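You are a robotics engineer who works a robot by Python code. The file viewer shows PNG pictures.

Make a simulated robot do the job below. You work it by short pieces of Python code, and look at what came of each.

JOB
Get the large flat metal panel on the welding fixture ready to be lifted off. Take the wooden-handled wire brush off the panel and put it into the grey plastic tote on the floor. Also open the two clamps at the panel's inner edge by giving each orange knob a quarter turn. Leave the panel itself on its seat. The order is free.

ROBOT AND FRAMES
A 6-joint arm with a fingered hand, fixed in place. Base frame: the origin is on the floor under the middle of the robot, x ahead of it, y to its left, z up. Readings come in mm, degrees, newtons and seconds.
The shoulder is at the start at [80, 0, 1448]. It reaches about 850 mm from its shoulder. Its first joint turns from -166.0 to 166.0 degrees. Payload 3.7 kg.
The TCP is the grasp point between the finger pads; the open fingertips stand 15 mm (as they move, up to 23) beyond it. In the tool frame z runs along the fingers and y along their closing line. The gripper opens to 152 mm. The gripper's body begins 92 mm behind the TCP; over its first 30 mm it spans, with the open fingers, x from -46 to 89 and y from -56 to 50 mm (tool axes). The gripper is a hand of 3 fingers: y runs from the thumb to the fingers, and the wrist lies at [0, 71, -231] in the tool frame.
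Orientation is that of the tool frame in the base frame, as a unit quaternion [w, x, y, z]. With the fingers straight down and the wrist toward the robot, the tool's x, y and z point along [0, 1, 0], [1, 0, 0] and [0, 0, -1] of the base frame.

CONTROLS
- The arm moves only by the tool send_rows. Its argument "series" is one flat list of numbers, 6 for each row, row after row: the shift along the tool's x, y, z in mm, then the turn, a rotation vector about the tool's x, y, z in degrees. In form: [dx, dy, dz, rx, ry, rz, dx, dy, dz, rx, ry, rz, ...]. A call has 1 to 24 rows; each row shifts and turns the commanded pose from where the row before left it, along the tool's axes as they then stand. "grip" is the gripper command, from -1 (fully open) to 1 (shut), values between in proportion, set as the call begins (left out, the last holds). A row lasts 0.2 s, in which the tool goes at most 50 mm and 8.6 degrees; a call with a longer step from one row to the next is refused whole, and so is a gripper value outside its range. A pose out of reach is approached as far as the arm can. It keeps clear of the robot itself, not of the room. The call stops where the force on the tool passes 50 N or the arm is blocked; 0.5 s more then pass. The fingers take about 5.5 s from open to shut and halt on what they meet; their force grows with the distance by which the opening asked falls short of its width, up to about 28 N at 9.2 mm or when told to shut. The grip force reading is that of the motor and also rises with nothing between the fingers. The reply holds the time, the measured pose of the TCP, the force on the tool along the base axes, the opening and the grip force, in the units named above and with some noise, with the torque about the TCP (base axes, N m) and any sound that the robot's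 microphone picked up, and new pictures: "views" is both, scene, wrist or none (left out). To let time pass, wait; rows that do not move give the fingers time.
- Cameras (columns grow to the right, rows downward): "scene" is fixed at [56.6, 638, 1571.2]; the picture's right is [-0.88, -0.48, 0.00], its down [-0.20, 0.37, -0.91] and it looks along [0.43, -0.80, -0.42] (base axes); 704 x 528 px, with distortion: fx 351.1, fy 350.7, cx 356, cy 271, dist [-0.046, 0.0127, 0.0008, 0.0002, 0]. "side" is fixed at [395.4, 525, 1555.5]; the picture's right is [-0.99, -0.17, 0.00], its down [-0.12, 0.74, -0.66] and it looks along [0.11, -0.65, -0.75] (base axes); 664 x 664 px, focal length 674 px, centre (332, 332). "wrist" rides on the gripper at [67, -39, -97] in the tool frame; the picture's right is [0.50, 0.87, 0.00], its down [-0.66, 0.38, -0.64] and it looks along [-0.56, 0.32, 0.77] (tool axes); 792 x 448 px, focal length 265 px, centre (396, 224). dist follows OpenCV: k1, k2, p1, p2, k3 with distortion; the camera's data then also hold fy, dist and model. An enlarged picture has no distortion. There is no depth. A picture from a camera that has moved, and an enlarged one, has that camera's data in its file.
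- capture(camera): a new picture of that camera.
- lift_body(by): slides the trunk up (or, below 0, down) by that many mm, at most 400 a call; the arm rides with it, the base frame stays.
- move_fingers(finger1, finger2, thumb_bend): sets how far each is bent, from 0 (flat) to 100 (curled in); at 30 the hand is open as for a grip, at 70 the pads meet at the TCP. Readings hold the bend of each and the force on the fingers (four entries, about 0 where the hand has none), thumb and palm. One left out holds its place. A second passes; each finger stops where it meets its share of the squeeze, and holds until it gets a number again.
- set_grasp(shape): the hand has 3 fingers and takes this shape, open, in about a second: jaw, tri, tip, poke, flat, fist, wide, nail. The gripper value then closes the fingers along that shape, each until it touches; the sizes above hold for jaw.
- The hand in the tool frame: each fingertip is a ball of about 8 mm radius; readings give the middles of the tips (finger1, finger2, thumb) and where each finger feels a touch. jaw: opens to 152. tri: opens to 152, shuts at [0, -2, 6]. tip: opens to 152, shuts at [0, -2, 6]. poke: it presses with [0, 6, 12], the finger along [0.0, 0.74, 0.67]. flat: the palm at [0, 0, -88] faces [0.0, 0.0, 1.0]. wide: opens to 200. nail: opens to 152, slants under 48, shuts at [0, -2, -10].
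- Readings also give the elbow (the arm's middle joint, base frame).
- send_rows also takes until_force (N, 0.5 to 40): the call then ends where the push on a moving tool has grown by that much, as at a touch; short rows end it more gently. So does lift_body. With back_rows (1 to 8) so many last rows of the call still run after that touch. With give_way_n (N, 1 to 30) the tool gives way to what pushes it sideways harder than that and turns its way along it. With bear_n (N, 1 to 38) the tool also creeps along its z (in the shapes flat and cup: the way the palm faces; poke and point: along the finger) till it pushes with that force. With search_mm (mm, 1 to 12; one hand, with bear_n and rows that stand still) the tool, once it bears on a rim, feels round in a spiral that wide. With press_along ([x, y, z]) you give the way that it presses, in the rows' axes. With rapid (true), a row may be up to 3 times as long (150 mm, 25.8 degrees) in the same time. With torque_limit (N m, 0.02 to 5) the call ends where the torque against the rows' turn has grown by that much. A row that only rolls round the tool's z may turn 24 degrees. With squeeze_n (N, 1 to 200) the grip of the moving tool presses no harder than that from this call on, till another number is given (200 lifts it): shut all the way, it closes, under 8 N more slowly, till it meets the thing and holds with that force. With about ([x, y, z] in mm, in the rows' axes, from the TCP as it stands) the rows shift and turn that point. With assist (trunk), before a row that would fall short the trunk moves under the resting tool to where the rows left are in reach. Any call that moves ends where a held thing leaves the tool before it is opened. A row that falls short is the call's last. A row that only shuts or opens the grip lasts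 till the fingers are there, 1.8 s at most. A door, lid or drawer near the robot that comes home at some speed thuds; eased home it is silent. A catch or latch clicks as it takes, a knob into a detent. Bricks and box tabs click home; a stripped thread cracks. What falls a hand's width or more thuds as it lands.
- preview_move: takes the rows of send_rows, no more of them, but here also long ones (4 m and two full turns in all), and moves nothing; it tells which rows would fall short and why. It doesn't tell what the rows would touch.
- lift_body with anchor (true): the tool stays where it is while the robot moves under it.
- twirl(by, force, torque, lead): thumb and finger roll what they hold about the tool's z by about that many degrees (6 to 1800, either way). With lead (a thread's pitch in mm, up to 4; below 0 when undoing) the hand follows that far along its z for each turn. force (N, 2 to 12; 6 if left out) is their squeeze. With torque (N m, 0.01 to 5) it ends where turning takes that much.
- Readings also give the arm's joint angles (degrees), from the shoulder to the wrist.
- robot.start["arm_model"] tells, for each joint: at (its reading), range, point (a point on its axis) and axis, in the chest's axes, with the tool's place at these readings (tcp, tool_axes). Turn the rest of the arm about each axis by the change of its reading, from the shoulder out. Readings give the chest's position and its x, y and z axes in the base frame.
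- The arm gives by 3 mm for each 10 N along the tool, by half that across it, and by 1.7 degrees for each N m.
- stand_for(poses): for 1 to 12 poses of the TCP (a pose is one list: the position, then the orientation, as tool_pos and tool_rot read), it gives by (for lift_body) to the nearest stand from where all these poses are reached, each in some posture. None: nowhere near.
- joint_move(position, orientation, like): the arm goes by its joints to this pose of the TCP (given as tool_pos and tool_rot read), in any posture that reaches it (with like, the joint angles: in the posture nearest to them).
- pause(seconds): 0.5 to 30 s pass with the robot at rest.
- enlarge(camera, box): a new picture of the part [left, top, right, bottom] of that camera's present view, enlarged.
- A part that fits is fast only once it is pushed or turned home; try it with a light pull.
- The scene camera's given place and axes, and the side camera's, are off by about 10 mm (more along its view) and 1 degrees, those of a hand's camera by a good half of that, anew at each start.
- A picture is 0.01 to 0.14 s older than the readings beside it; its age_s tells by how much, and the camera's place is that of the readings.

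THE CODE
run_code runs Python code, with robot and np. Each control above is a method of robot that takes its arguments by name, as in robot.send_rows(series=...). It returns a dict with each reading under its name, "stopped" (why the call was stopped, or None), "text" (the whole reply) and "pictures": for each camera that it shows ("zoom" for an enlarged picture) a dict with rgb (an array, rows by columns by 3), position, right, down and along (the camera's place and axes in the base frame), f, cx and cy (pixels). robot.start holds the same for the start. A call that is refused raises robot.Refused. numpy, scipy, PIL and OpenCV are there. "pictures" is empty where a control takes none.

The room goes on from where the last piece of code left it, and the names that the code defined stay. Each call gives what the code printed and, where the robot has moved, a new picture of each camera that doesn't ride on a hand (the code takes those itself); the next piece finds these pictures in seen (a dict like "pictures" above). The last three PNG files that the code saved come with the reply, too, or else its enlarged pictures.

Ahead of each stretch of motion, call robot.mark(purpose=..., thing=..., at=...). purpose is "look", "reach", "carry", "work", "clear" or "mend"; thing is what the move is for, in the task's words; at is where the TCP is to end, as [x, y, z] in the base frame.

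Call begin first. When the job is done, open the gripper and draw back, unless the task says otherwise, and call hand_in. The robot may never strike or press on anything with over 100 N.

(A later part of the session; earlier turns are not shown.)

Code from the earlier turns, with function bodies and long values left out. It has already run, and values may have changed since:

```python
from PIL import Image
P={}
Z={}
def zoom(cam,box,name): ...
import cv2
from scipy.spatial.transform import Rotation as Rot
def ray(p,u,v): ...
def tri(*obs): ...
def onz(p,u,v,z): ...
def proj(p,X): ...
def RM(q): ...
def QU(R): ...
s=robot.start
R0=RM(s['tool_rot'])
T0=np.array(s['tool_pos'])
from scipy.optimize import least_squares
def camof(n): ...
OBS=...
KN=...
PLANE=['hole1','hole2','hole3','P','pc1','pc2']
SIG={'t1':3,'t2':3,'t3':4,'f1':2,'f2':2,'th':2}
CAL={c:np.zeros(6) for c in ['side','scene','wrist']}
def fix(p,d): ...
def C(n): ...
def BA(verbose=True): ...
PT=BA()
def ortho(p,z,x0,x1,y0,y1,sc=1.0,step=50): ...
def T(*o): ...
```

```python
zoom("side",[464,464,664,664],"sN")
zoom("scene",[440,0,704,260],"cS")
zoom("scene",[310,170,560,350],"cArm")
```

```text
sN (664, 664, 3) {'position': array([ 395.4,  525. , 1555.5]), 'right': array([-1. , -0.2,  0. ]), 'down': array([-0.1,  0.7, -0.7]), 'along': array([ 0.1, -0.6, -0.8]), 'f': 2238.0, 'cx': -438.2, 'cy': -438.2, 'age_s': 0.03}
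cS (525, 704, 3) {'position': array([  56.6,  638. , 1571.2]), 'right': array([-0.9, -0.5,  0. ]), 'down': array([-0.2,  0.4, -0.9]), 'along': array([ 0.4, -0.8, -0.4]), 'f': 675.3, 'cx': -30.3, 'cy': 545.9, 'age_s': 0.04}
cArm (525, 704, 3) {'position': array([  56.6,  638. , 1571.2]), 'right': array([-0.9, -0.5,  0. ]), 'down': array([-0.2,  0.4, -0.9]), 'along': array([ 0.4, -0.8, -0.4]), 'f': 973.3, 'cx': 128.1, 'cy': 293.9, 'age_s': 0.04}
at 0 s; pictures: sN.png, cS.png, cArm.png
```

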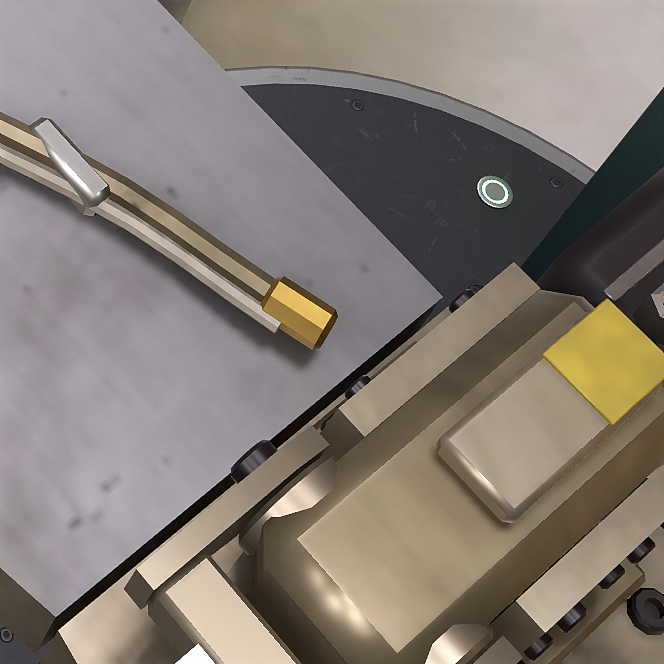

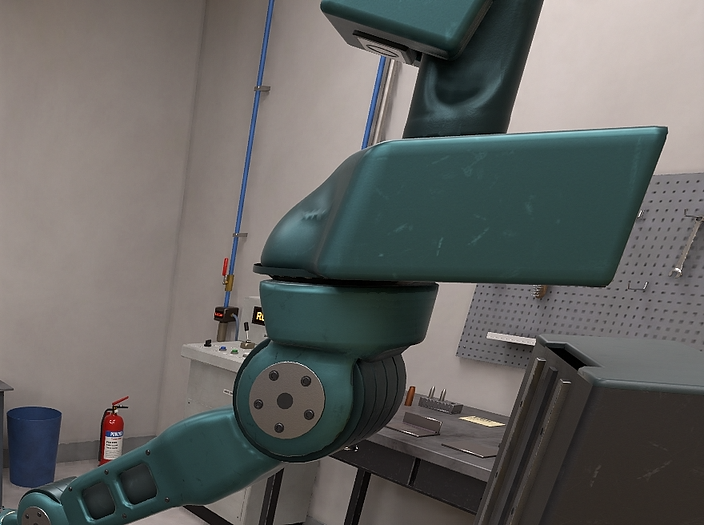

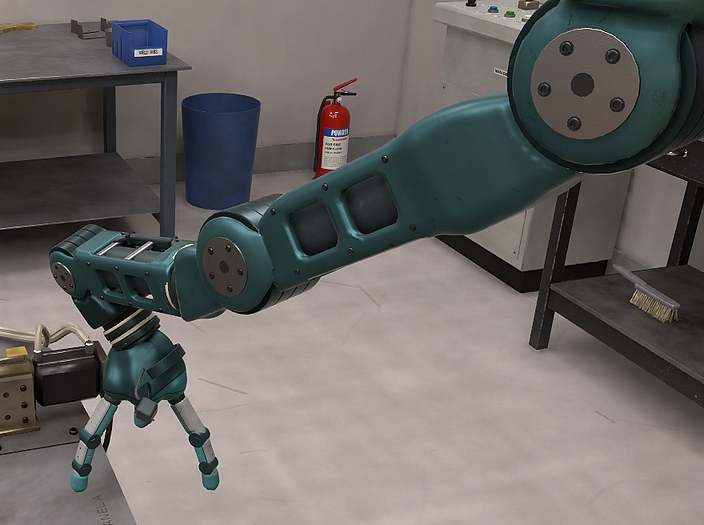

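```python
n44=np.array([np.cos(np.radians(44)),np.sin(np.radians(44)),0]);t44=np.array([-n44[1],n44[0],0])
def show(n,*o):
    X,e=T(*o);print(n,X,e,'n',round(X@n44),'t',round(X@t44))
show('railhole1',('sR1',153,527),('cAB',132,114))
show('railhole2',('sR2',202,143),('cAB',123,244))
show('plate corner',('sR2',415,381),('cAB',173,476))
show('plate corner2',('sR1',197,465),('cAB',181,85))
show('flange',('sR2',280,59),('cAB',234,211))
show('flange2',('sR2',389,243),('cAB',233,376))
show('post top',('sR1',315,125),('cR',424,101))
show('block',('sR1',252,202),('cR',386,126))
show('far cyl nut',('sU',492,82),('cR',656,35))
show('yellow near',('sN',545,356),('cT',214,321))
show('yellow near2',('sN',611,424),('cT',231,366))
for k in ['knobA','knobB']: print(k,PT[k]@n44,PT[k]@t44)
for uv in [(413,248),(487,348)]:
    X=onz(C('cT'),*uv,985);print('near cyl end',X,X@n44,X@t44)
for uv in [(497,57),(583,133)]:
    X=onz(C('sU'),*uv,985);print('far cyl end',X,X@n44,X@t44)
AM=robot.start['arm_model'];q_at=np.array(AM['at']);RNG=np.array(AM['range']);AP=np.array(AM['point']);AX=np.array(AM['axis'])
TCP0=np.array(AM['tcp']);RT0=np.array(AM['tool_axes']).T
def fk(q,h):
    R=np.eye(3);t=np.zeros(3);pts=[]
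    for i in range(7):
        pts.append(R@AP[i]+t+[0,0,h])
        if i==2: continue
        a=AX[i]/np.linalg.norm(AX[i]);Ri=Rot.from_rotvec(a*np.radians(q[i]-q_at[i])).as_matrix()
        t=t+R@(AP[i]-Ri@AP[i]);R=R@Ri
    return R@TCP0+t+[0,0,h],R@RT0,np.array(pts)
WT=RT0.T@(AP[5]-TCP0);A7T=RT0.T@AX[6];print(WT,A7T*100)
sh=AP[1];L1v=AP[3]-sh;L2v=AP[5]-AP[3]
L1=np.linalg.norm(L1v);L2=np.linalg.norm(L2v)
e1=np.degrees(np.arcsin(L1v[2]/L1));e2=np.degrees(np.arcsin(L2v[2]/L2));az0=np.degrees(np.arctan2(L1v[1],L1v[0]))
def rv(a,d): return Rot.from_rotvec(np.array(a,float)/np.linalg.norm(a)*np.radians(d)).as_matrix()
def sang(u,v,a):
    u=u-a*(u@a);v=v-a*(v@a);return np.degrees(np.arctan2(np.cross(u,v)@a,u@v))
wrap=lambda a:(a+180)%360-180
AXn=[a/np.linalg.norm(a) if np.linalg.norm(a)>0 else a for a in AX]
def ik(p,R,h):
    w=np.array(p)+R@WT-sh-[0,0,h];D=np.linalg.norm(w)
    if D>L1+L2: return []
    az=np.degrees(np.arctan2(w[1],w[0]));el=np.degrees(np.arcsin(w[2]/D))
    b=np.degrees(np.arccos((D*D-L1*L1-L2*L2)/(2*L1*L2)));a=np.degrees(np.arccos((D*D+L1*L1-L2*L2)/(2*L1*D)))
    q=q_at.copy();q[0]+=az0-az;q[1]+=(el-a)-e1;q[3]+=b-(e2-e1)
    R3=rv(AX[0],q[0]-q_at[0])@rv(AX[1],q[1]-q_at[1])@rv(AX[3],q[3]-q_at[3])
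    M=R3.T@R@RT0.T;a7=M@AXn[6];ang=np.degrees(np.arccos(np.clip(a7@AXn[4],-1,1)));out=[]
    for sg in (-1,1):
        qq=q.copy();qq[5]=sg*ang;R6=rv(AX[5],qq[5]-q_at[5]);d5=sang(R6@AXn[6],a7,AXn[4]);qq[4]=wrap(q_at[4]+d5)
        R7=(rv(AX[4],d5)@R6).T@M;qq[6]=wrap(q_at[6]+np.degrees(Rot.from_matrix(R7).as_rotvec()@AXn[6]))
        m=np.delete(np.minimum(qq-RNG[:,0],RNG[:,1]-qq),2).min()
        out.append((qq,m,L1+L2-D))
    return out
def Rd(yaw,tx=0,ty=0):
    y=np.array([np.cos(np.radians(yaw)),np.sin(np.radians(yaw)),0]);z=np.array([0,0,-1.])
    return np.array([np.cross(y,z),y,z]).T@rv([0,1,0],ty)@rv([1,0,0],tx)
print(ik(T0,R0,1447.5),L1,L2)
```

```text
railhole1 [795.8  99.7 920. ] [0.1, 0.1] n 642 t -481
railhole2 [719.2 176.3 918.8] [0.0, 0.0] n 640 t -373
plate corner [586.8 268.2 916.4] [0.3, 0.3] n 608 t -215
plate corner2 [793.8  65.6 917.7] [0.3, 0.3] n 617 t -504
flange [716.5 106.4 887.8] [0.1, 0.1] n 589 t -421
flange2 [627.6 196.3 890.3] [0.1, 0.1] n 588 t -295
post top [ 815.  -116.7  934.8] [0.4, 0.4] n 505 t -650
block [829.3 -73.3 924.6] [0.2, 0.2] n 546 t -629
far cyl nut [ 650.8 -325.3  959. ] [2.1, 2.1] n 242 t -686
yellow near [182.6 251.1 984. ] [0.4, 0.4] n 306 t 54
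yellow near2 [167.9 265.9 982.5] [0.1, 0.1] n 305 t 75
knobA 556.5776740215869 -472.4109329439565
knobB 567.6658218252362 -243.74684905496582
near cyl end [109.  167.8 985. ] 194.99912978299403 44.95571685109769
near cyl end [ 65.9 202.5 985. ] 188.07847272980402 99.85231971023674
far cyl end [ 641.9 -306.8  985. ] 248.63088120459074 -666.5903730744334
far cyl end [ 602.3 -268.1  985. ] 246.97167084814686 -611.2375680385351
[  -0.    70.7 -230.5] [  0.  -64.3  76.6]
[(array([  20.8,   47.6,    0. ,   30.2,  -14.6, -115.2,  -22.5]), np.float64(-0.16880083321014183), np.float64(6.2833536402168875)), (array([ 20.8,  47.6,   0. ,  30.2, 165.4, 115.2, 157.5]), np.float64(-60.16880083321014), np.float64(6.2833536402168875))] 343.14521707288884 264.0428374336255
at 0 s; pictures: none, as the robot has not moved
```

```python
KA=np.array([728.5,46.8,921.]);KB=np.array([577.7,219.,923.])
def best(p,R,h):
    o=ik(p,R,h)
    return o
def evalturn(K,yaw,tx,ty,h,angs,br):
    ms=[];qs=[]
    for a in angs:
        R=Rd(yaw+a,tx,ty);p=K+R@np.array([0,9,0]);o=ik(p,R,h)
        if not o: return None
        q,m,r=o[br];ms.append(min(m,r));qs.append(q)
    qs=np.array(qs)
    if np.abs(np.diff(qs,axis=0)).max()>60: return None
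    return min(ms),qs
for nm,K,yaws in [('A',KA,[67.7,-112.3]),('B',KB,[-45.5,134.5])]:
  for dn,angs in [('ccw',np.arange(0,91,15)),('cw',-np.arange(0,91,15))]:
    for yaw in yaws:
      for br in (0,1):
        res=[]
        for tx in range(-30,31,10):
            for ty in range(-40,41,10):
                hs=[]
                for h in range(1150,1480,50):
                    e=evalturn(K,yaw,tx,ty,h,angs,br)
                    if e and e[0]>3: hs.append(h)
                if hs: res.append((np.hypot(tx,ty),tx,ty,hs[0],hs[-1]))
        res.sort();print(nm,dn,yaw,br,[r[1:] for r in res[:7]])
```

```text
A ccw 67.7 0 [(-10, -20, 1150, 1200), (0, -30, 1150, 1200), (-10, -30, 1150, 1300), (0, -40, 1150, 1250), (-10, -40, 1150, 1300), (-20, -40, 1150, 1150)]
A ccw 67.7 1 []
A ccw -112.3 0 [(-30, 30, 1200, 1300), (-20, 40, 1200, 1200), (-30, 40, 1200, 1300)]
A ccw -112.3 1 []
A cw 67.7 0 []
A cw 67.7 1 []
A cw -112.3 0 []
A cw -112.3 1 []
B ccw -45.5 0 [(-20, 0, 1400, 1400), (-30, 0, 1400, 1450), (-30, 10, 1400, 1450), (-30, 20, 1400, 1400)]
B ccw -45.5 1 []
B ccw 134.5 0 []
B ccw 134.5 1 []
B cw -45.5 0 [(-10, 0, 1350, 1350), (0, 10, 1350, 1400), (-10, 10, 1350, 1450), (-20, 0, 1350, 1400), (0, 20, 1350, 1450), (-20, -10, 1300, 1300), (-20, 10, 1350, 1400)]
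B cw -45.5 1 []
B cw 134.5 0 [(-20, 0, 1400, 1400), (-20, -10, 1400, 1450), (-20, -20, 1400, 1450), (-30, -10, 1400, 1450), (-30, -20, 1400, 1450), (-20, -30, 1400, 1450), (-30, -30, 1350, 1450)]
B cw 134.5 1 []
at 0 s; pictures: none, as the robot has not moved
```

```python
def Rg(yaw,tilt,phi):
    # hand leans so that the wrist moves toward azimuth phi
    ax=[-np.sin(np.radians(phi)),np.cos(np.radians(phi)),0]
    return rv(ax,tilt)@Rd(yaw)
def evalturn2(K,R0_,h,angs,br):
    ms=[];qs=[];rs=[]
    for a in angs:
        R=rv([0,0,1],a)@R0_;o=ik(K,R,h)
        if not o: return None
        q,m,r=o[br]
        if m<2 or r<3: return None
        ms.append(m);rs.append(r);qs.append(q)
    qs=np.array(qs)
    if np.abs(np.diff(qs,axis=0)).max()>50: return None
    return min(ms),min(rs),qs
import time;t0=time.time()
for nm,K,y0,dirs in [('A',KA,67.7,['ccw']),('B',KB,-45.5,['ccw','cw'])]:
  for dn in dirs:
    angs=np.linspace(0,95,6)*(1 if dn=='ccw' else -1)
    for yaw in y0+np.arange(6)*60:
      for br in (0,1):
        res=[]
        for tilt in [0,5,10,15,20,25]:
            for phi in (range(0,360,30) if tilt else [0]):
                R=Rg(yaw,tilt,phi)
                hs=[h for h in range(1150,1481,30) if evalturn2(K,R,h,angs,br)]
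                if hs: res.append((tilt,phi,hs[0],hs[-1]))
            if len(res)>5: break
        if res: print(nm,dn,round(yaw),br,res[:8])
print(time.time()-t0)
```

```text
A ccw 68 0 [(25, 180, 1150, 1240)]
B ccw -46 0 [(20, 150, 1420, 1420), (25, 150, 1420, 1420)]
B ccw 14 0 [(15, 180, 1390, 1390), (20, 180, 1420, 1420), (25, 180, 1420, 1450)]
B ccw 74 0 [(10, 180, 1360, 1360), (10, 210, 1360, 1390), (10, 240, 1360, 1390), (15, 150, 1360, 1360), (15, 180, 1390, 1420), (15, 210, 1390, 1420), (15, 240, 1360, 1420), (15, 270, 1360, 1360)]
B ccw 254 0 [(15, 90, 1390, 1420), (15, 120, 1390, 1420), (20, 90, 1390, 1420), (20, 120, 1390, 1450), (20, 150, 1390, 1390), (25, 90, 1390, 1420), (25, 120, 1390, 1480), (25, 150, 1390, 1390)]
B cw -46 0 [(0, 0, 1330, 1330), (5, 90, 1300, 1300), (5, 120, 1330, 1360), (5, 150, 1330, 1360), (5, 180, 1330, 1390), (5, 210, 1330, 1390), (5, 240, 1330, 1360), (5, 270, 1330, 1330)]
B cw 14 0 [(15, 210, 1390, 1390), (20, 210, 1420, 1450), (20, 240, 1390, 1390), (25, 210, 1420, 1450), (25, 240, 1420, 1420)]
B cw 74 0 [(25, 240, 1420, 1420)]
B cw 134 0 [(15, 300, 1390, 1390), (20, 270, 1390, 1420), (20, 300, 1420, 1450), (25, 270, 1420, 1420), (25, 300, 1420, 1420)]
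B cw 194 0 [(0, 0, 1360, 1360), (5, 0, 1390, 1390), (5, 30, 1360, 1360), (5, 210, 1330, 1330), (5, 240, 1330, 1360), (5, 270, 1360, 1390), (5, 300, 1390, 1390), (5, 330, 1390, 1390)]
5.418927907943726
at 0 s; pictures: none, as the robot has not moved
```

```python
for nm,o in [('knuckle1',(('sH',172,413),('cBr',369,113))),('knuckle2',(('sH',146,518),('cBr',354,160))),('tk1',(('sH',524,331),('cBr',545,113))),('tk2',(('sH',555,419),('cBr',563,158))),('base',(('sH',213,248),('cBr',402,41)))]:
    X,e=T(*o);print(nm,R0.T@(X-T0),e)
angs=np.linspace(0,95,6)
for nm,K,yaws,phis in [('A',KA,[67.7,247.7,187.7],range(100,221,10)),('B',KB,[74.5,14.5,254.5,314.5],range(100,241,15))]:
  for yaw in yaws:
    for tilt in [15,20,25,30,35,40]:
        res=[]
        for phi in phis:
            for h in range(1150,1481,15):
                e=evalturn2(K,Rg(yaw,tilt,phi),h,angs,0)
                if e: res.append((round(min(e[0],e[1]),1),phi,h,round(e[0],1),round(e[1],1)))
        res.sort(reverse=True)
        if res: print(nm,yaw,tilt,[tuple(map(float,r)) for r in res[:3]])
GB=np.array([487,49,918.])
for yaw in [-50,10,70,130,190,250]:
    for tilt,phi in [(0,0),(10,180),(15,220)]:
        print('brush',yaw,tilt,[(h,[round(float(x[1])) for x in ik(GB,Rg(yaw,tilt,phi),h)][:1]) for h in (1400,1440,1475)])
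GT=np.array([287,-467,45.])
for yaw in range(20,260,20):
    print('tote',yaw,[(h,[(round(float(x[1])),round(float(x[2]))) for x in ik(GT,Rd(yaw),h)]) for h in (642,680)])
```

```text
knuckle1 [ 67.4  26.2 -52.4] [0.1, 0.1]
knuckle2 [ 78.   32.2 -20.5] [0.4, 0.4]
tk1 [  6.  -68.5 -46.3] [0.0, 0.0]
tk2 [  4.  -80.7 -13.1] [1.1, 1.1]
base [ 36.9  19.5 -90.1] [1.2, 1.2]
A 67.7 20 [(3.6, 190.0, 1150.0, 9.5, 3.6), (3.4, 190.0, 1165.0, 10.9, 3.4)]
A 67.7 25 [(11.3, 180.0, 1210.0, 11.3, 12.5), (10.6, 180.0, 1225.0, 13.1, 10.6), (10.6, 170.0, 1195.0, 10.6, 11.9)]
A 67.7 30 [(13.5, 170.0, 1240.0, 13.5, 21.0), (12.7, 170.0, 1225.0, 12.7, 23.7), (12.6, 170.0, 1255.0, 12.6, 17.9)]
A 67.7 35 [(14.5, 160.0, 1240.0, 14.5, 20.1), (13.5, 160.0, 1255.0, 13.5, 16.6), (13.5, 160.0, 1225.0, 13.5, 23.2)]
A 67.7 40 [(14.5, 160.0, 1225.0, 14.5, 33.4), (13.5, 160.0, 1240.0, 13.5, 29.9), (13.3, 170.0, 1210.0, 13.3, 24.1)]
A 247.7 35 [(7.3, 110.0, 1255.0, 9.5, 7.3), (6.7, 110.0, 1240.0, 6.7, 10.0), (4.3, 110.0, 1225.0, 4.3, 12.3)]
A 247.7 40 [(8.8, 110.0, 1270.0, 10.3, 8.8), (7.7, 110.0, 1255.0, 7.7, 12.1), (6.1, 120.0, 1240.0, 8.5, 6.1)]
B 74.5 15 [(14.6, 220.0, 1420.0, 14.6, 16.5), (14.3, 205.0, 1420.0, 14.3, 15.7), (12.6, 235.0, 1420.0, 15.7, 12.6)]
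B 74.5 20 [(18.4, 205.0, 1450.0, 20.7, 18.4), (17.3, 220.0, 1435.0, 17.3, 21.7), (17.0, 190.0, 1435.0, 17.0, 18.1)]
B 74.5 25 [(21.1, 205.0, 1450.0, 21.1, 24.5), (20.5, 190.0, 1450.0, 20.5, 23.6), (17.8, 205.0, 1435.0, 17.8, 32.1)]
B 74.5 30 [(21.7, 190.0, 1450.0, 21.7, 34.7), (21.6, 190.0, 1465.0, 21.6, 26.4), (20.0, 205.0, 1435.0, 20.0, 25.0)]
B 74.5 35 [(20.3, 190.0, 1435.0, 20.3, 42.8), (19.8, 205.0, 1420.0, 19.8, 24.0), (19.7, 175.0, 1450.0, 21.4, 19.7)]
B 74.5 40 [(18.8, 175.0, 1435.0, 18.8, 31.7), (18.7, 205.0, 1390.0, 18.7, 28.6), (18.6, 190.0, 1405.0, 18.6, 52.3)]
B 14.5 15 [(3.6, 190.0, 1405.0, 8.0, 3.6), (3.1, 175.0, 1390.0, 3.1, 3.2), (2.7, 205.0, 1390.0, 2.7, 4.3)]
B 14.5 20 [(7.7, 190.0, 1420.0, 7.7, 12.5), (7.3, 175.0, 1420.0, 8.0, 7.3), (5.9, 190.0, 1435.0, 12.4, 5.9)]
B 14.5 25 [(10.8, 175.0, 1435.0, 10.8, 15.3), (8.2, 175.0, 1450.0, 15.0, 8.2), (7.1, 190.0, 1435.0, 10.8, 7.1)]
B 14.5 30 [(15.4, 175.0, 1450.0, 15.4, 21.0), (13.4, 175.0, 1465.0, 19.3, 13.4), (11.7, 175.0, 1435.0, 11.7, 28.4)]
B 14.5 35 [(20.6, 175.0, 1465.0, 21.1, 20.6), (17.5, 175.0, 1450.0, 17.5, 28.5), (13.8, 175.0, 1435.0, 13.8, 36.1)]
B 14.5 40 [(20.8, 175.0, 1465.0, 23.6, 20.8), (19.8, 175.0, 1450.0, 19.8, 28.9), (16.2, 175.0, 1435.0, 16.2, 36.8)]
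B 254.5 15 [(8.4, 115.0, 1405.0, 8.4, 11.2), (8.2, 100.0, 1405.0, 8.2, 13.3), (7.0, 100.0, 1420.0, 13.0, 7.0)]
B 254.5 20 [(14.0, 115.0, 1435.0, 14.0, 15.4), (14.0, 100.0, 1435.0, 14.0, 18.5), (11.4, 100.0, 1450.0, 18.5, 11.4)]
B 254.5 25 [(17.3, 115.0, 1450.0, 17.3, 23.8), (16.1, 115.0, 1465.0, 21.5, 16.1), (13.8, 130.0, 1435.0, 13.8, 19.1)]
B 254.5 30 [(18.3, 115.0, 1450.0, 18.3, 23.0), (17.9, 130.0, 1450.0, 17.9, 22.8), (15.1, 115.0, 1465.0, 22.0, 15.1)]
B 254.5 35 [(22.9, 130.0, 1465.0, 22.9, 23.8), (19.2, 130.0, 1450.0, 19.2, 32.2), (17.6, 115.0, 1435.0, 17.6, 24.9)]
B 254.5 40 [(24.8, 130.0, 1465.0, 24.8, 30.8), (21.8, 130.0, 1480.0, 28.5, 21.8), (21.4, 130.0, 1450.0, 21.4, 39.5)]
B 314.5 15 [(3.1, 130.0, 1405.0, 8.0, 3.1), (2.7, 145.0, 1390.0, 2.7, 5.4), (2.6, 130.0, 1390.0, 2.6, 8.9)]
B 314.5 20 [(7.8, 145.0, 1420.0, 7.8, 8.5), (4.2, 130.0, 1420.0, 7.6, 4.2), (3.8, 145.0, 1405.0, 3.8, 14.8)]
B 314.5 25 [(10.9, 145.0, 1435.0, 10.9, 15.4), (8.3, 145.0, 1450.0, 14.9, 8.3), (7.2, 145.0, 1420.0, 7.2, 22.2)]
B 314.5 30 [(15.5, 145.0, 1450.0, 15.5, 20.1), (12.5, 145.0, 1465.0, 19.5, 12.5), (11.8, 145.0, 1435.0, 11.8, 27.5)]
B 314.5 35 [(19.6, 145.0, 1465.0, 21.2, 19.6), (17.4, 145.0, 1450.0, 17.4, 27.4), (13.9, 145.0, 1435.0, 13.9, 35.0)]
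B 314.5 40 [(22.2, 145.0, 1465.0, 24.1, 22.2), (20.5, 145.0, 1450.0, 20.5, 30.2), (17.1, 145.0, 1435.0, 17.1, 38.1)]
brush -50 0 [(1400, [-12]), (1440, [-5]), (1475, [2])]
brush -50 10 [(1400, [-9]), (1440, [-2]), (1475, [5])]
brush -50 15 [(1400, [-8]), (1440, [-2]), (1475, [4])]
brush 10 0 [(1400, [-26]), (1440, [-17]), (1475, [-8])]
brush 10 10 [(1400, [-23]), (1440, [-15]), (1475, [-7])]
brush 10 15 [(1400, [-22]), (1440, [-14]), (1475, [-6])]
brush 70 0 [(1400, [-9]), (1440, [-3]), (1475, [4])]
brush 70 10 [(1400, [-6]), (1440, [1]), (1475, [7])]
brush 70 15 [(1400, [-4]), (1440, [3]), (1475, [10])]
brush 130 0 [(1400, [22]), (1440, [28]), (1475, [34])]
brush 130 10 [(1400, [29]), (1440, [35]), (1475, [41])]
brush 130 15 [(1400, [32]), (1440, [40]), (1475, [47])]
brush 190 0 [(1400, [-4]), (1440, [-4]), (1475, [-4])]
brush 190 10 [(1400, [-4]), (1440, [-4]), (1475, [-4])]
brush 190 15 [(1400, [0]), (1440, [3]), (1475, [6])]
brush 250 0 [(1400, [19]), (1440, [25]), (1475, [31])]
brush 250 10 [(1400, [25]), (1440, [32]), (1475, [38])]
brush 250 15 [(1400, [26]), (1440, [31]), (1475, [36])]
tote 20 [(642, []), (680, [])]
tote 40 [(642, []), (680, [])]
tote 60 [(642, [(31, 9), (-2, 9)]), (680, [])]
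tote 80 [(642, [(44, 24), (6, 24)]), (680, [])]
tote 100 [(642, [(16, 32), (0, 32)]), (680, [(24, 7), (6, 7)])]
tote 120 [(642, [(3, 34), (-9, 34)]), (680, [(6, 9), (-6, 9)])]
tote 140 [(642, [(35, 28), (9, 28)]), (680, [(23, 3), (22, 3)])]
tote 160 [(642, [(38, 15), (1, 15)]), (680, [])]
tote 180 [(642, []), (680, [])]
tote 200 [(642, []), (680, [])]
tote 220 [(642, []), (680, [])]
tote 240 [(642, []), (680, [])]
at 0 s; pictures: none, as the robot has not moved
```

```python
def onplane(p,u,v,X0,n):
    o,d=ray(p,u,v);return o+d*((X0-o)@n)/(d@n)
def U(a): return np.array([np.cos(np.radians(a)),np.sin(np.radians(a)),0])
for nm,K,a,uvs in [('sB',PT['knobB'],224.5,[(170,389),(357,283),(365,321),(184,424)]),('sA',PT['knobA'],157.7,[(98,207),(224,281),(233,318),(111,247)])]:
    for w in (10,11,12):
        print(nm,w,[(round(float((X-K)@U(a)),1),round(float(X[2]-K[2]),1)) for X in [onplane(C(nm),u,v,K+w*U(a-90),U(a-90)) for u,v in uvs]])
def now(n=5):
    rs=[robot.capture(camera='wrist') for _ in range(n)]
    if 'tool_pos' not in rs[0]: return None
    return np.mean([r['tool_pos'] for r in rs],0),Rot.from_matrix([RM(r['tool_rot']) for r in rs]).mean().as_matrix()
print(robot.capture(camera='wrist').keys())
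def torows(p,R,poses):
    rows=[]
    for p2,R2 in poses:
        rows.append(list(R.T@(p2-p))+list(np.degrees(Rot.from_matrix(R.T@R2).as_rotvec())));p,R=p2,R2
    return np.array(rows)
def slerp(Ra,Rb,s_): return Ra@Rot.from_rotvec(s_*Rot.from_matrix(Ra.T@Rb).as_rotvec()).as_matrix()
def bez(pts,s_):
    pts=[np.array(p,float) for p in pts]
    while len(pts)>1: pts=[a*(1-s_)+b*s_ for a,b in zip(pts,pts[1:])]
    return pts[0]
def ease(n):
    t=np.arange(1,n+1)/n;return 0.35*t+0.65*(3*t*t-2*t**3)
def check(poses,h):
    for p,R in poses:
        o=ik(p,R,h)
        if not o: print(p,'OUT');continue
        q,m,r=o[0];print(p,q,'m %.0f r %.0f'%(m,r),'elbow',fk(q,h)[2][3])
RB=Rg(74.5,19,210)
preB=KB+np.array([0,0,3])+11*U(-45.5)+3*U(224.5)-55*RB[:,2]
poses=[(bez([T0,T0+[40,50,75],preB+[10,-150,45],preB],s_),slerp(R0,RB,1-(1-s_)**1.5)) for s_ in ease(16)]
check(poses,1447.5)
rows=torows(T0,R0,poses);print(np.linalg.norm(rows[:,:3],axis=1).max(),np.linalg.norm(rows[:,3:],axis=1).max())
print(robot.preview_move(series=rows.ravel().tolist())['text'])
```

```text
sB 10 [(-15.6, -5.4), (22.2, -6.3), (22.0, -20.9), (-15.2, -19.9)]
sB 11 [(-15.8, -3.5), (21.9, -4.4), (21.7, -19.0), (-15.4, -17.9)]
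sB 12 [(-16.0, -1.6), (21.6, -2.5), (21.4, -17.0), (-15.6, -16.0)]
sA 10 [(-14.0, -5.4), (22.4, -6.5), (21.0, -20.3), (-14.8, -19.7)]
sA 11 [(-12.3, -3.3), (24.0, -4.4), (22.6, -18.2), (-13.2, -17.6)]
sA 12 [(-10.6, -1.2), (25.5, -2.3), (24.1, -16.0), (-11.5, -15.4)]
dict_keys(['stopped', 'text', 'taken', 'pictures'])
[ 502.8 -181.1  929.7] [  19.9   45.     0.    37.3  -16.4 -118.1  -26.1] m -3 r 13 elbow [ 330.3  -90.3 1231.1]
[ 507.9 -173.   938.6] [  18.4   42.4    0.    44.9  -18.7 -120.7  -30.8] m -6 r 22 elbow [ 322.8  -80.8 1219.2]
[ 514.2 -160.9  949.1] [  16.5   39.9    0.    52.3  -21.4 -122.6  -36.3] m -8 r 34 elbow [ 315.8  -69.7 1208.4]
[ 521.5 -144.   960.3] [  14.    37.7    0.    59.3  -23.9 -123.9  -42. ] m -9 r 47 elbow [ 309.5  -57.2 1199.1]
[ 529.4 -122.2  971.3] [  11.    35.8    0.    65.5  -26.2 -124.5  -47.5] m -9 r 60 elbow [ 303.9  -43.4 1191.3]
[537.4 -95.6 981.2] [   7.4   34.2    0.    70.8  -28.  -124.4  -52.2] m -9 r 73 elbow [ 299.1  -28.5 1185.1]
[545.2 -64.6 989.5] [   3.5   33.     0.    74.9  -29.2 -123.9  -55.9] m -9 r 84 elbow [ 294.9  -12.9 1180.5]
[552.3 -30.4 995.7] [  -0.8   32.2    0.    77.8  -30.  -122.9  -58.4] m -8 r 91 elbow [ 291.4    3.2 1177.4]
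[558.4   6.  999.3] [  -5.3   31.8    0.    79.3  -30.5 -121.5  -59.8] m -6 r 95 elbow [ 288.6   19.5 1175.9]
[ 563.2   42.8 1000.5] [  -9.8   31.8    0.    79.4  -30.6 -119.8  -60.1] m -5 r 96 elbow [ 286.4   35.6 1175.8]
[566.6  78.8 999.3] [ -14.    32.1    0.    78.3  -30.6 -117.8  -59.5] m -3 r 93 elbow [ 284.8   51.2 1177.1]
[568.6 112.3 996.2] [ -17.9   32.8    0.    76.3  -30.4 -115.8  -58.2] m -1 r 87 elbow [ 283.9   65.9 1179.6]
[569.3 142.2 991.7] [ -21.2   33.7    0.    73.5  -30.1 -113.8  -56.3] m 1 r 80 elbow [ 283.6   79.3 1183. ]
[569.2 167.4 986.6] [ -24.    34.7    0.    70.4  -29.8 -112.   -54.2] m 3 r 72 elbow [ 283.9   91.  1187.1]
[568.5 186.9 981.8] [ -26.1   35.8    0.    67.3  -29.4 -110.5  -52. ] m 4 r 64 elbow [ 284.7  100.6 1191.2]
[567.8 200.1 978. ] [ -27.5   36.7    0.    64.7  -29.1 -109.5  -50.2] m 5 r 59 elbow [ 285.7  107.5 1194.9]
37.21060425201171 7.382596823313054
would fall short: row 1, 2, 3, 4, 5, 12, 13, 14, 15, 16 (row 1: joint 5 at its end (1 is at the shoulder); short by 7.0 mm and 3.0 degrees; another posture of the arm reaches the last pose; with assist the robot looks for a place from which the rows are in reach)
fingertips at the last pose, as now bent (base frame): [[511.0, 262.0, 965.0], [647.0, 220.0, 998.0], [550.0, 122.0, 952.0]]
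at 0 s; pictures: scene, side
```

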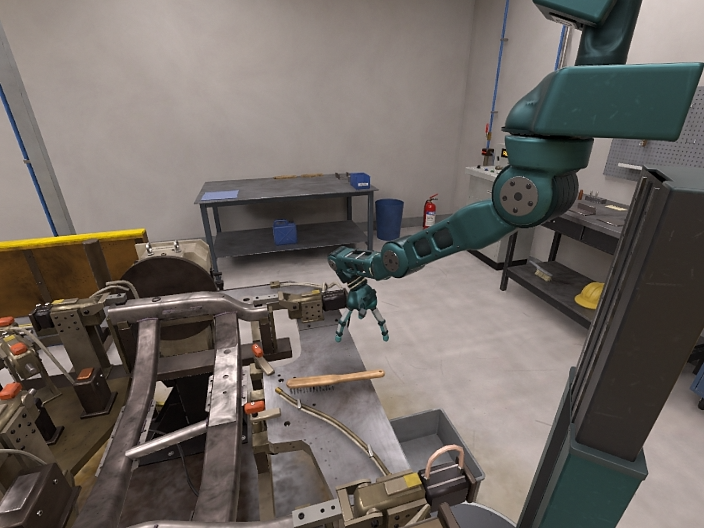

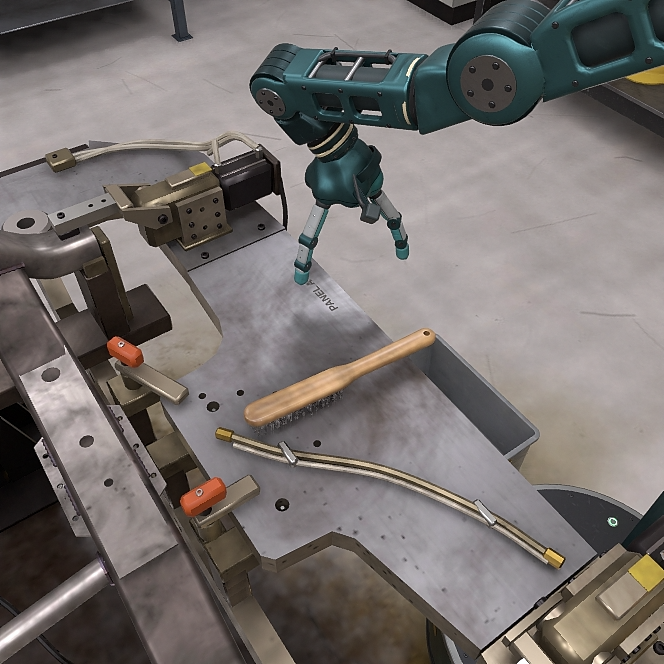

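```python
q0=np.array(s['joint angles']);q0[5]=-115
qB=ik(preB,RB,1447.5)[0][0]
qm=(q0+qB)/2+np.array([0,3,0,-1,0,1,-6])
poses=[fk(bez([q0,qm,qB],s_),1447.5)[:2] for s_ in ease(16)]
check(poses,1447.5)
rows=torows(T0,R0,poses);print(np.linalg.norm(rows[:,:3],axis=1).max(),np.linalg.norm(rows[:,3:],axis=1).max())
print(robot.preview_move(series=rows.ravel().tolist())['text'])
```

```text
[ 508.3 -176.2  924.3] [  19.3   47.4    0.    31.2  -14.9 -114.8  -23.6] m 0 r 7 elbow [ 339.3  -90.7 1242.2]
[ 519.9 -162.6  927. ] [  17.2   47.1    0.    32.6  -15.5 -114.5  -25.2] m 1 r 8 elbow [ 341.6  -81.1 1241. ]
[ 533.4 -144.5  930.5] [  14.6   46.8    0.    34.4  -16.3 -114.1  -27.2] m 1 r 10 elbow [ 343.9  -68.9 1239.5]
[ 547.8 -122.1  934.5] [  11.6   46.4    0.    36.5  -17.3 -113.7  -29.5] m 1 r 12 elbow [ 345.7  -54.3 1237.5]
[561.8 -95.8 939. ] [   8.2   45.8    0.    38.9  -18.3 -113.2  -32. ] m 2 r 15 elbow [ 346.5  -38.1 1235. ]
[574.2 -66.3 943.8] [   4.5   45.2    0.    41.5  -19.4 -112.7  -34.5] m 2 r 18 elbow [ 346.   -20.6 1232. ]
[584.3 -34.2 948.7] [   0.6   44.4    0.    44.2  -20.6 -112.2  -36.9] m 3 r 21 elbow [ 344.    -2.5 1228.5]
[591.5  -0.6 953.5] [  -3.4   43.6    0.    47.   -21.8 -111.8  -39.3] m 3 r 25 elbow [ 340.2   15.7 1224.6]
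[595.4  33.4 958.2] [  -7.4   42.7    0.    49.9  -23.  -111.3  -41.5] m 4 r 30 elbow [ 334.9   33.2 1220.4]
[596.1  66.7 962.5] [ -11.3   41.7    0.    52.7  -24.2 -110.9  -43.5] m 4 r 35 elbow [ 328.2   49.7 1216. ]
[594.   98.2 966.3] [ -15.    40.7    0.    55.4  -25.3 -110.6  -45.3] m 4 r 39 elbow [ 320.4   64.5 1211.5]
[589.7 126.9 969.7] [ -18.4   39.7    0.    57.9  -26.3 -110.3  -46.8] m 5 r 44 elbow [ 312.2   77.5 1207.2]
[584.  152.1 972.6] [ -21.5   38.7    0.    60.2  -27.2 -110.   -48. ] m 5 r 49 elbow [ 304.    88.3 1203.2]
[577.8 173.  975. ] [ -24.1   37.9    0.    62.1  -28.  -109.8  -49. ] m 5 r 53 elbow [ 296.5   96.9 1199.7]
[572.1 189.2 976.8] [ -26.1   37.2    0.    63.7  -28.7 -109.6  -49.7] m 5 r 56 elbow [ 290.2  103.3 1196.8]
[567.8 200.  978. ] [ -27.5   36.7    0.    64.7  -29.1 -109.5  -50.2] m 5 r 59 elbow [ 285.7  107.4 1194.9]
34.66757209888493 6.428765116984359
every row is in reach
fingertips at the last pose, as now bent (base frame): [[511.0, 262.0, 965.0], [647.0, 221.0, 998.0], [550.0, 123.0, 952.0]]
at 0 s; pictures: scene, side
```

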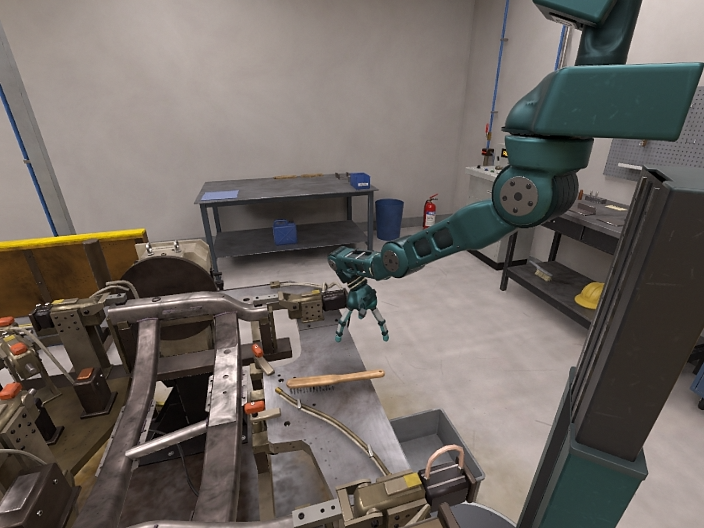

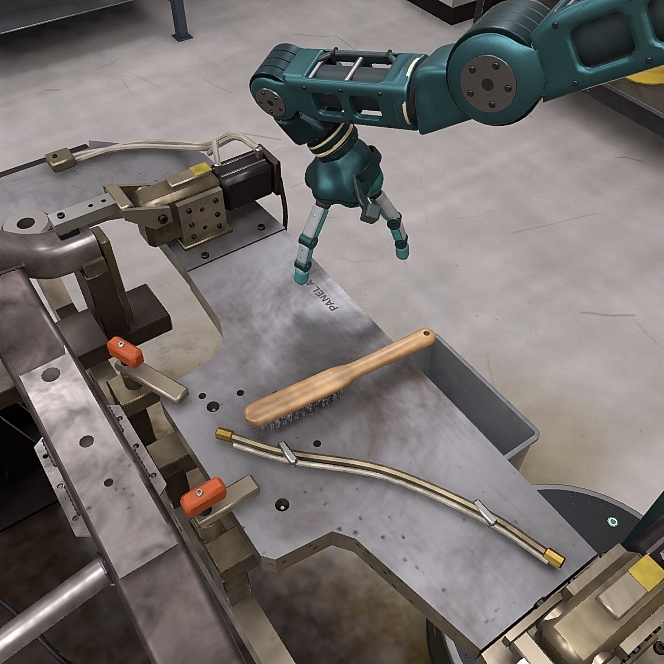

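```python
def tips(p,R,r,z=13):
    return np.array([p+R@np.array(v) for v in [(.866*r,.5*r,z),(-.866*r,.5*r,z),(0,-r,z)]])
RB=Rg(74.5,19,210)
cB=np.array([577.7,219,919.])+11*U(-45.5)+3*U(224.5)
gB=cB-13*RB[:,2]
preB=gB-50*RB[:,2]
qB=ik(preB,RB,1447.5)[0][0]
qm=(q0+qB)/2+np.array([0,3,0,11,0,1,-24])
poses=[fk(bez([q0,qm,qB],s_),1447.5)[:2] for s_ in ease(16)]
for i,(p,R) in enumerate(poses):
    r=max(36,84-(i+1)*0.2*76/5.5);tp=tips(p,R,r);print(p,round(r),tp[np.argmin(tp[:,2])],'tilt',round(np.degrees(np.arccos(-R[2,2]))))
rows=torows(T0,R0,poses);print(np.linalg.norm(rows[:,:3],axis=1).max(),np.linalg.norm(rows[:,3:],axis=1).max())
print(robot.preview_move(series=rows.ravel().tolist())['text'])
def turnposes(p,R,K,angs): return [(K+rv([0,0,1],a)@(p-K),rv([0,0,1],a)@R) for a in angs]
check(turnposes(gB,RB,KB,[-20,0,20,40,60,80,90,100]),1447.5)
al=poses[1::2]+[(gB,RB)]+turnposes(gB,RB,KB,np.arange(10,101,10))
print(robot.preview_move(series=torows(T0,R0,al).ravel().tolist())['text'])
```

```text
[ 511.7 -175.8  926.6] 81 [ 431.  -180.3  911.3] tilt 2
[ 527.6 -161.3  932.6] 78 [ 450.8 -171.7  914.7] tilt 4
[ 545.5 -141.7  940.1] 76 [ 473.5 -158.9  919.5] tilt 6
[ 563.4 -117.3  948.6] 73 [ 497.3 -141.4  925.4] tilt 8
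[579.6 -88.7 957.5] 70 [ 520.2 -119.2  932.2] tilt 10
[592.8 -56.9 966. ] 67 [540.8 -92.8 939.3] tilt 12
[602.2 -23.  973.6] 65 [557.7 -63.1 946. ] tilt 14
[607.4  11.6 979.8] 62 [570.3 -31.4 951.9] tilt 15
[608.5  45.8 984.1] 59 [578.3   1.2 956.5] tilt 16
[606.2  78.3 986.7] 56 [581.9  33.3 959.6] tilt 17
[601.  108.3 987.5] 54 [581.9  63.7 961.3] tilt 17
[593.9 134.9 986.8] 51 [578.9  91.3 961.5] tilt 18
[585.8 157.5 985. ] 48 [574.2 115.6 960.8] tilt 18
[577.7 175.8 982.7] 45 [568.8 135.8 959.5] tilt 19
[570.7 189.6 980.4] 43 [563.7 151.8 958. ] tilt 19
[565.5 198.7 978.5] 40 [559.9 163.3 957. ] tilt 19
35.94604546204895 7.322472248803213
every row is in reach
fingertips at the last pose, as now bent (base frame): [[509.0, 261.0, 965.0], [645.0, 219.0, 999.0], [547.0, 121.0, 953.0]]
[575.4 207.  931.3] [ -28.6   45.8    0.    36.7  -22.1 -101.6  -22. ] m 13 r 12 elbow [ 316.1  129.  1234.6]
[579.6 206.9 931.3] [-27.6  40.7   0.   46.9 -27.5 -97.4 -43.4] m 18 r 25 elbow [ 300.8  115.6 1211.8]
[583.6 208.3 931.3] [-26.   37.8   0.   52.5 -29.1 -89.4 -63.7] m 26 r 34 elbow [ 292.8  104.2 1199.4]
[586.9 211.  931.3] [-24.1  36.6   0.   54.7 -26.9 -79.9 -83.6] m 35 r 38 elbow [ 291.5   94.9 1194.6]
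[589.1 214.6 931.3] [ -22.1   37.2    0.    53.7  -21.2  -70.5 -104.1] m 45 r 36 elbow [ 296.7   88.4 1196.7]
[589.9 218.8 931.3] [ -20.4   39.4    0.    49.5  -12.2  -62.2 -126.3] m 46 r 29 elbow [ 308.1   85.1 1205.9]
[589.8 220.9 931.3] [ -19.7   41.1    0.    46.1   -6.8  -58.8 -138. ] m 34 r 24 elbow [ 316.1   84.8 1213.5]
[589.3 223.  931.3] [ -19.2   43.4    0.    41.5   -0.8  -55.8 -150.4] m 22 r 18 elbow [ 325.6   85.6 1223.8]
every row is in reach
fingertips at the last pose, as now bent (base frame): [[538.0, 158.0, 918.0], [556.0, 299.0, 951.0], [669.0, 220.0, 906.0]]
at 0 s; pictures: scene, side
```

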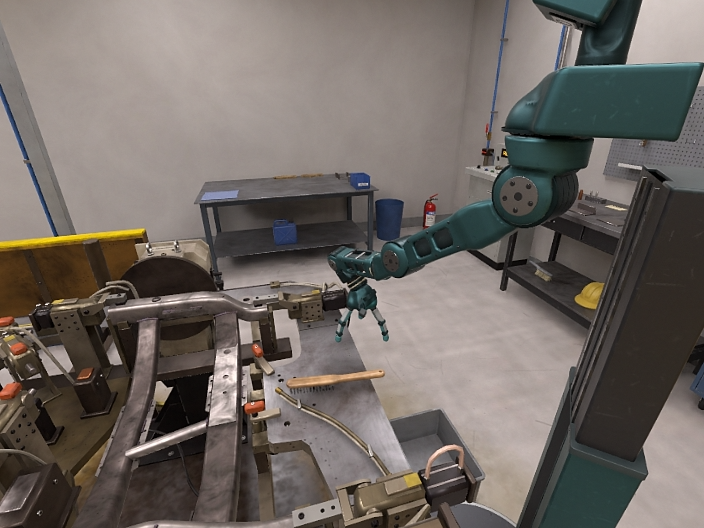

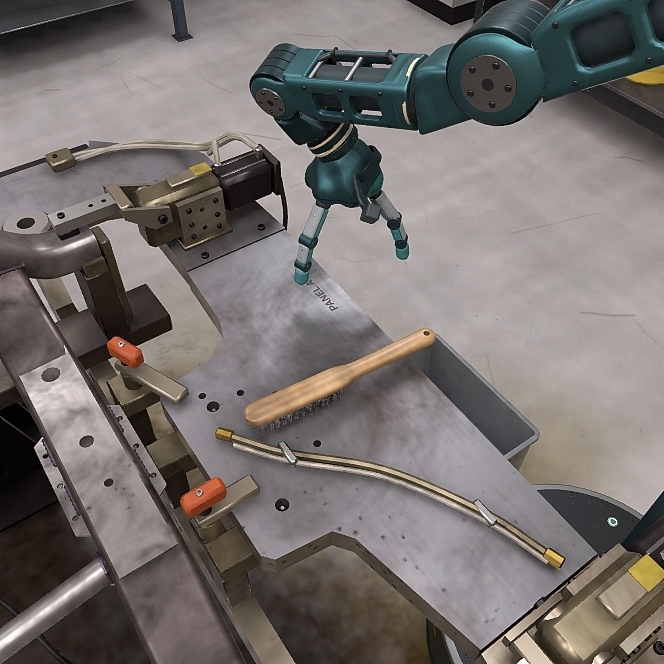

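```python
robot.mark(purpose="reach",thing="orange knob of the near clamp",at=gB.tolist())
r=robot.send_rows(series=rows.ravel().tolist(),grip=0.28,views="wrist")
print(r['text']);cmd=poses[-1]
Z['w1']=r['pictures']['wrist'];Image.fromarray(Z['w1']['rgb']).save('w1.png');r1=r
zoom("side",[130,400,300,570],"sB1")
zoom("scene",[215,345,305,435],"cB1")
```

```text
t: 3.7
tool_pos: [564.2, 200.1, 977.3]
tool_rot: [0.13, 0.133, 0.977, 0.101]
wrist_force: [0.5, 0.0, 0.1]
moment: [-0.04, 0.0, 0.02]
width: 53.8
gripper_force: 0.1
shape: jaw
bend: [56.0, 56.0, 56.0]
finger forces: [0.0, 0.0, 0.1, 0.0, 0.0, 0.0]
fingertips: [[30.1, 18.5, 6.2], [-31.0, 18.4, 6.3], [-0.5, -36.4, 5.6]]
joint angles: [-27.7, 36.2, 0.0, 65.3, -29.1, -109.7, -50.2]
elbow: [283.7, 106.9, 1193.1]
joints allow a turn about the tool's z of: [20.0, -120.0]
trunk travel left (down, up): [-808.0, 32.0]
chest position: [0.5, -0.5, 1447.5]
chest axes: [[1.0, 0.0, 0.0001], [0.0, 1.0, -0.0001], [-0.0001, 0.0001, 1.0]]
sB1 (664, 664, 3) {'position': array([ 395.4,  525. , 1555.5]), 'right': array([-1. , -0.2,  0. ]), 'down': array([-0.1,  0.7, -0.7]), 'along': array([ 0.1, -0.6, -0.8]), 'f': 2633.0, 'cx': 789.0, 'cy': -265.6, 'age_s': 0.034}
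cB1 (525, 704, 3) {'position': array([  56.6,  638. , 1571.2]), 'right': array([-0.9, -0.5,  0. ]), 'down': array([-0.2,  0.4, -0.9]), 'along': array([ 0.4, -0.8, -0.4]), 'f': 1994.1, 'cx': 904.1, 'cy': -421.9, 'age_s': 0.044}
at 4 s; pictures: scene, side, w1.png, sB1.png, cB1.png
```

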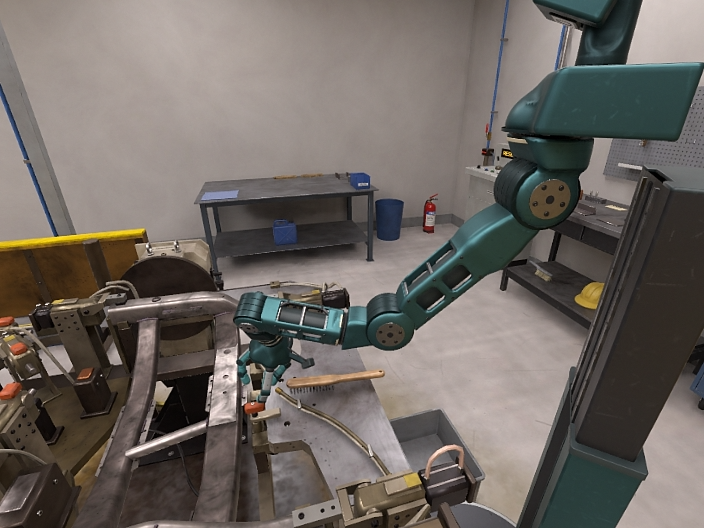

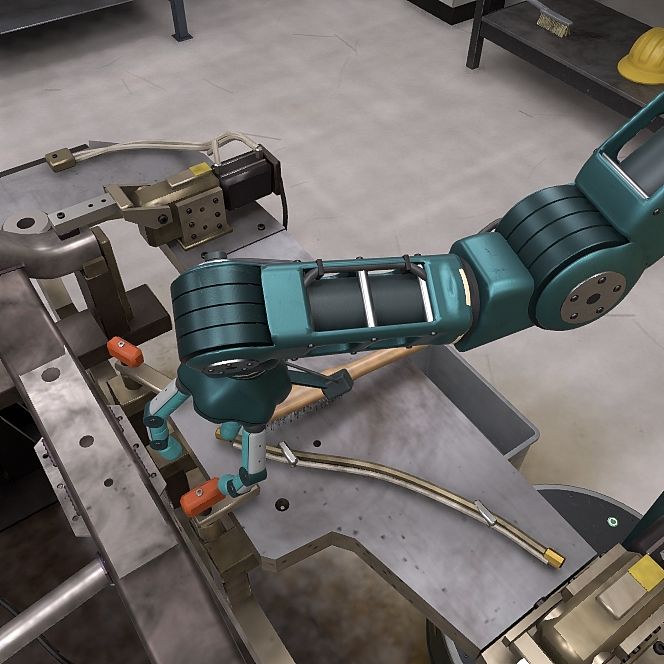

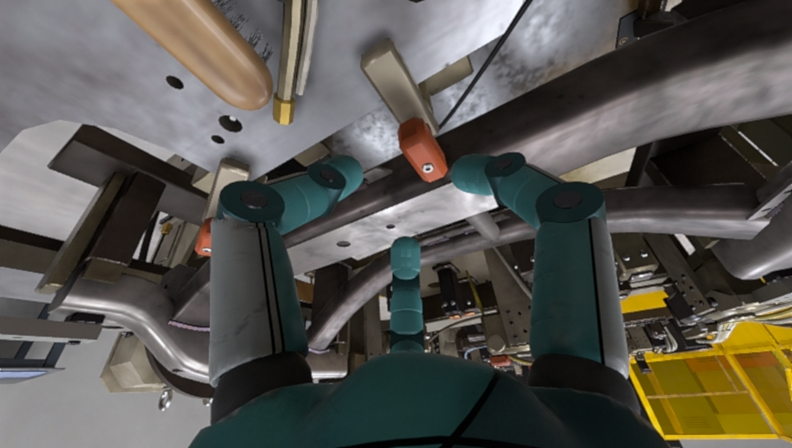

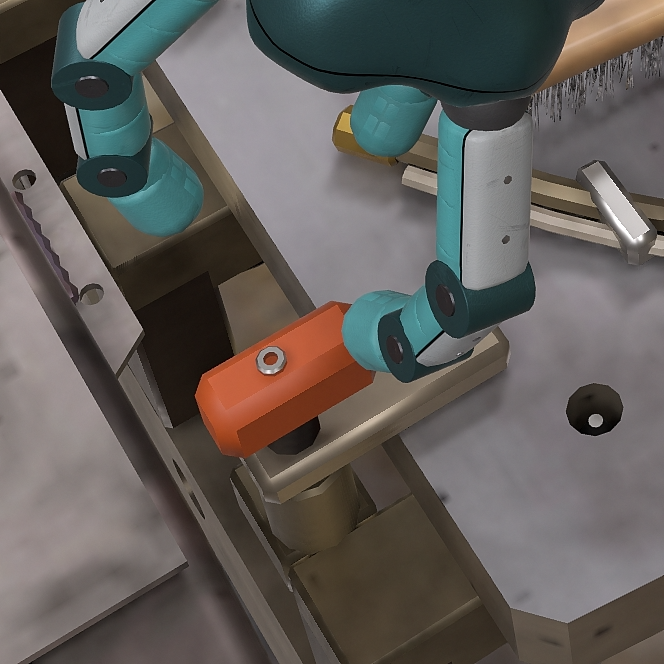

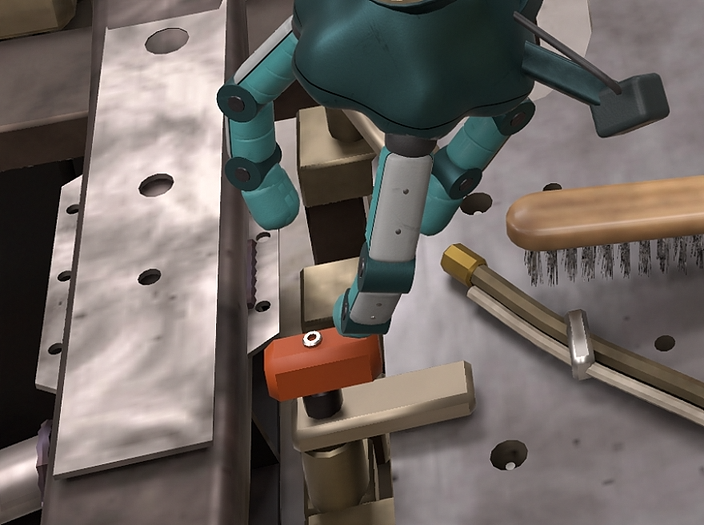

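```python
zoom("wrist",[300,100,530,290],"wB1")
zoom("wrist",[100,0,420,200],"wB2")
T1=np.array(r1['tool_pos']);R1=RM(r1['tool_rot'])
print(np.degrees(Rot.from_matrix(R1.T@RB).as_rotvec()))
for f in r1['fingertips']:
    X=T1+R1@np.array(f);print(X,proj(C('sB1'),X),proj(C('cB1'),X),proj(C('wB1'),X))
for k in ['knobB','hole1']: print(proj(C('wB1'),PT[k]),proj(C('wB2'),PT[k]))
```

```text
wB1 (448, 792, 3) {'position': array([ 466.3,  167.2, 1044.7]), 'right': array([-0.3,  1. ,  0.1]), 'down': array([0.5, 0.1, 0.8]), 'along': array([ 0.8,  0.3, -0.5]), 'f': 625.1, 'cx': 351.2, 'cy': 292.4, 'age_s': 0.031}
wB2 (448, 792, 3) {'position': array([ 466.3,  167.2, 1044.7]), 'right': array([-0.3,  1. ,  0.1]), 'down': array([0.5, 0.1, 0.8]), 'along': array([ 0.8,  0.3, -0.5]), 'f': 593.9, 'cx': 700.6, 'cy': 501.8, 'age_s': 0.031}
[-0.  -0.1 -0. ]
[542.3 227.2 968.9] [380.3 339.3] [351.  315.6] [525.8 166.5]
[599.1 209.6 982.7] [168.6 211.1] [273.2 212.2] [375.3 343. ]
[557.7 166.5 963.7] [388.4 130.6] [425.4 215.9] [227.2 164.3]
[409.8 149.2] [756.3 365.8]
[-82.4  85. ] [288.6 304.8]
at 4 s; pictures: wB1.png, wB2.png
```

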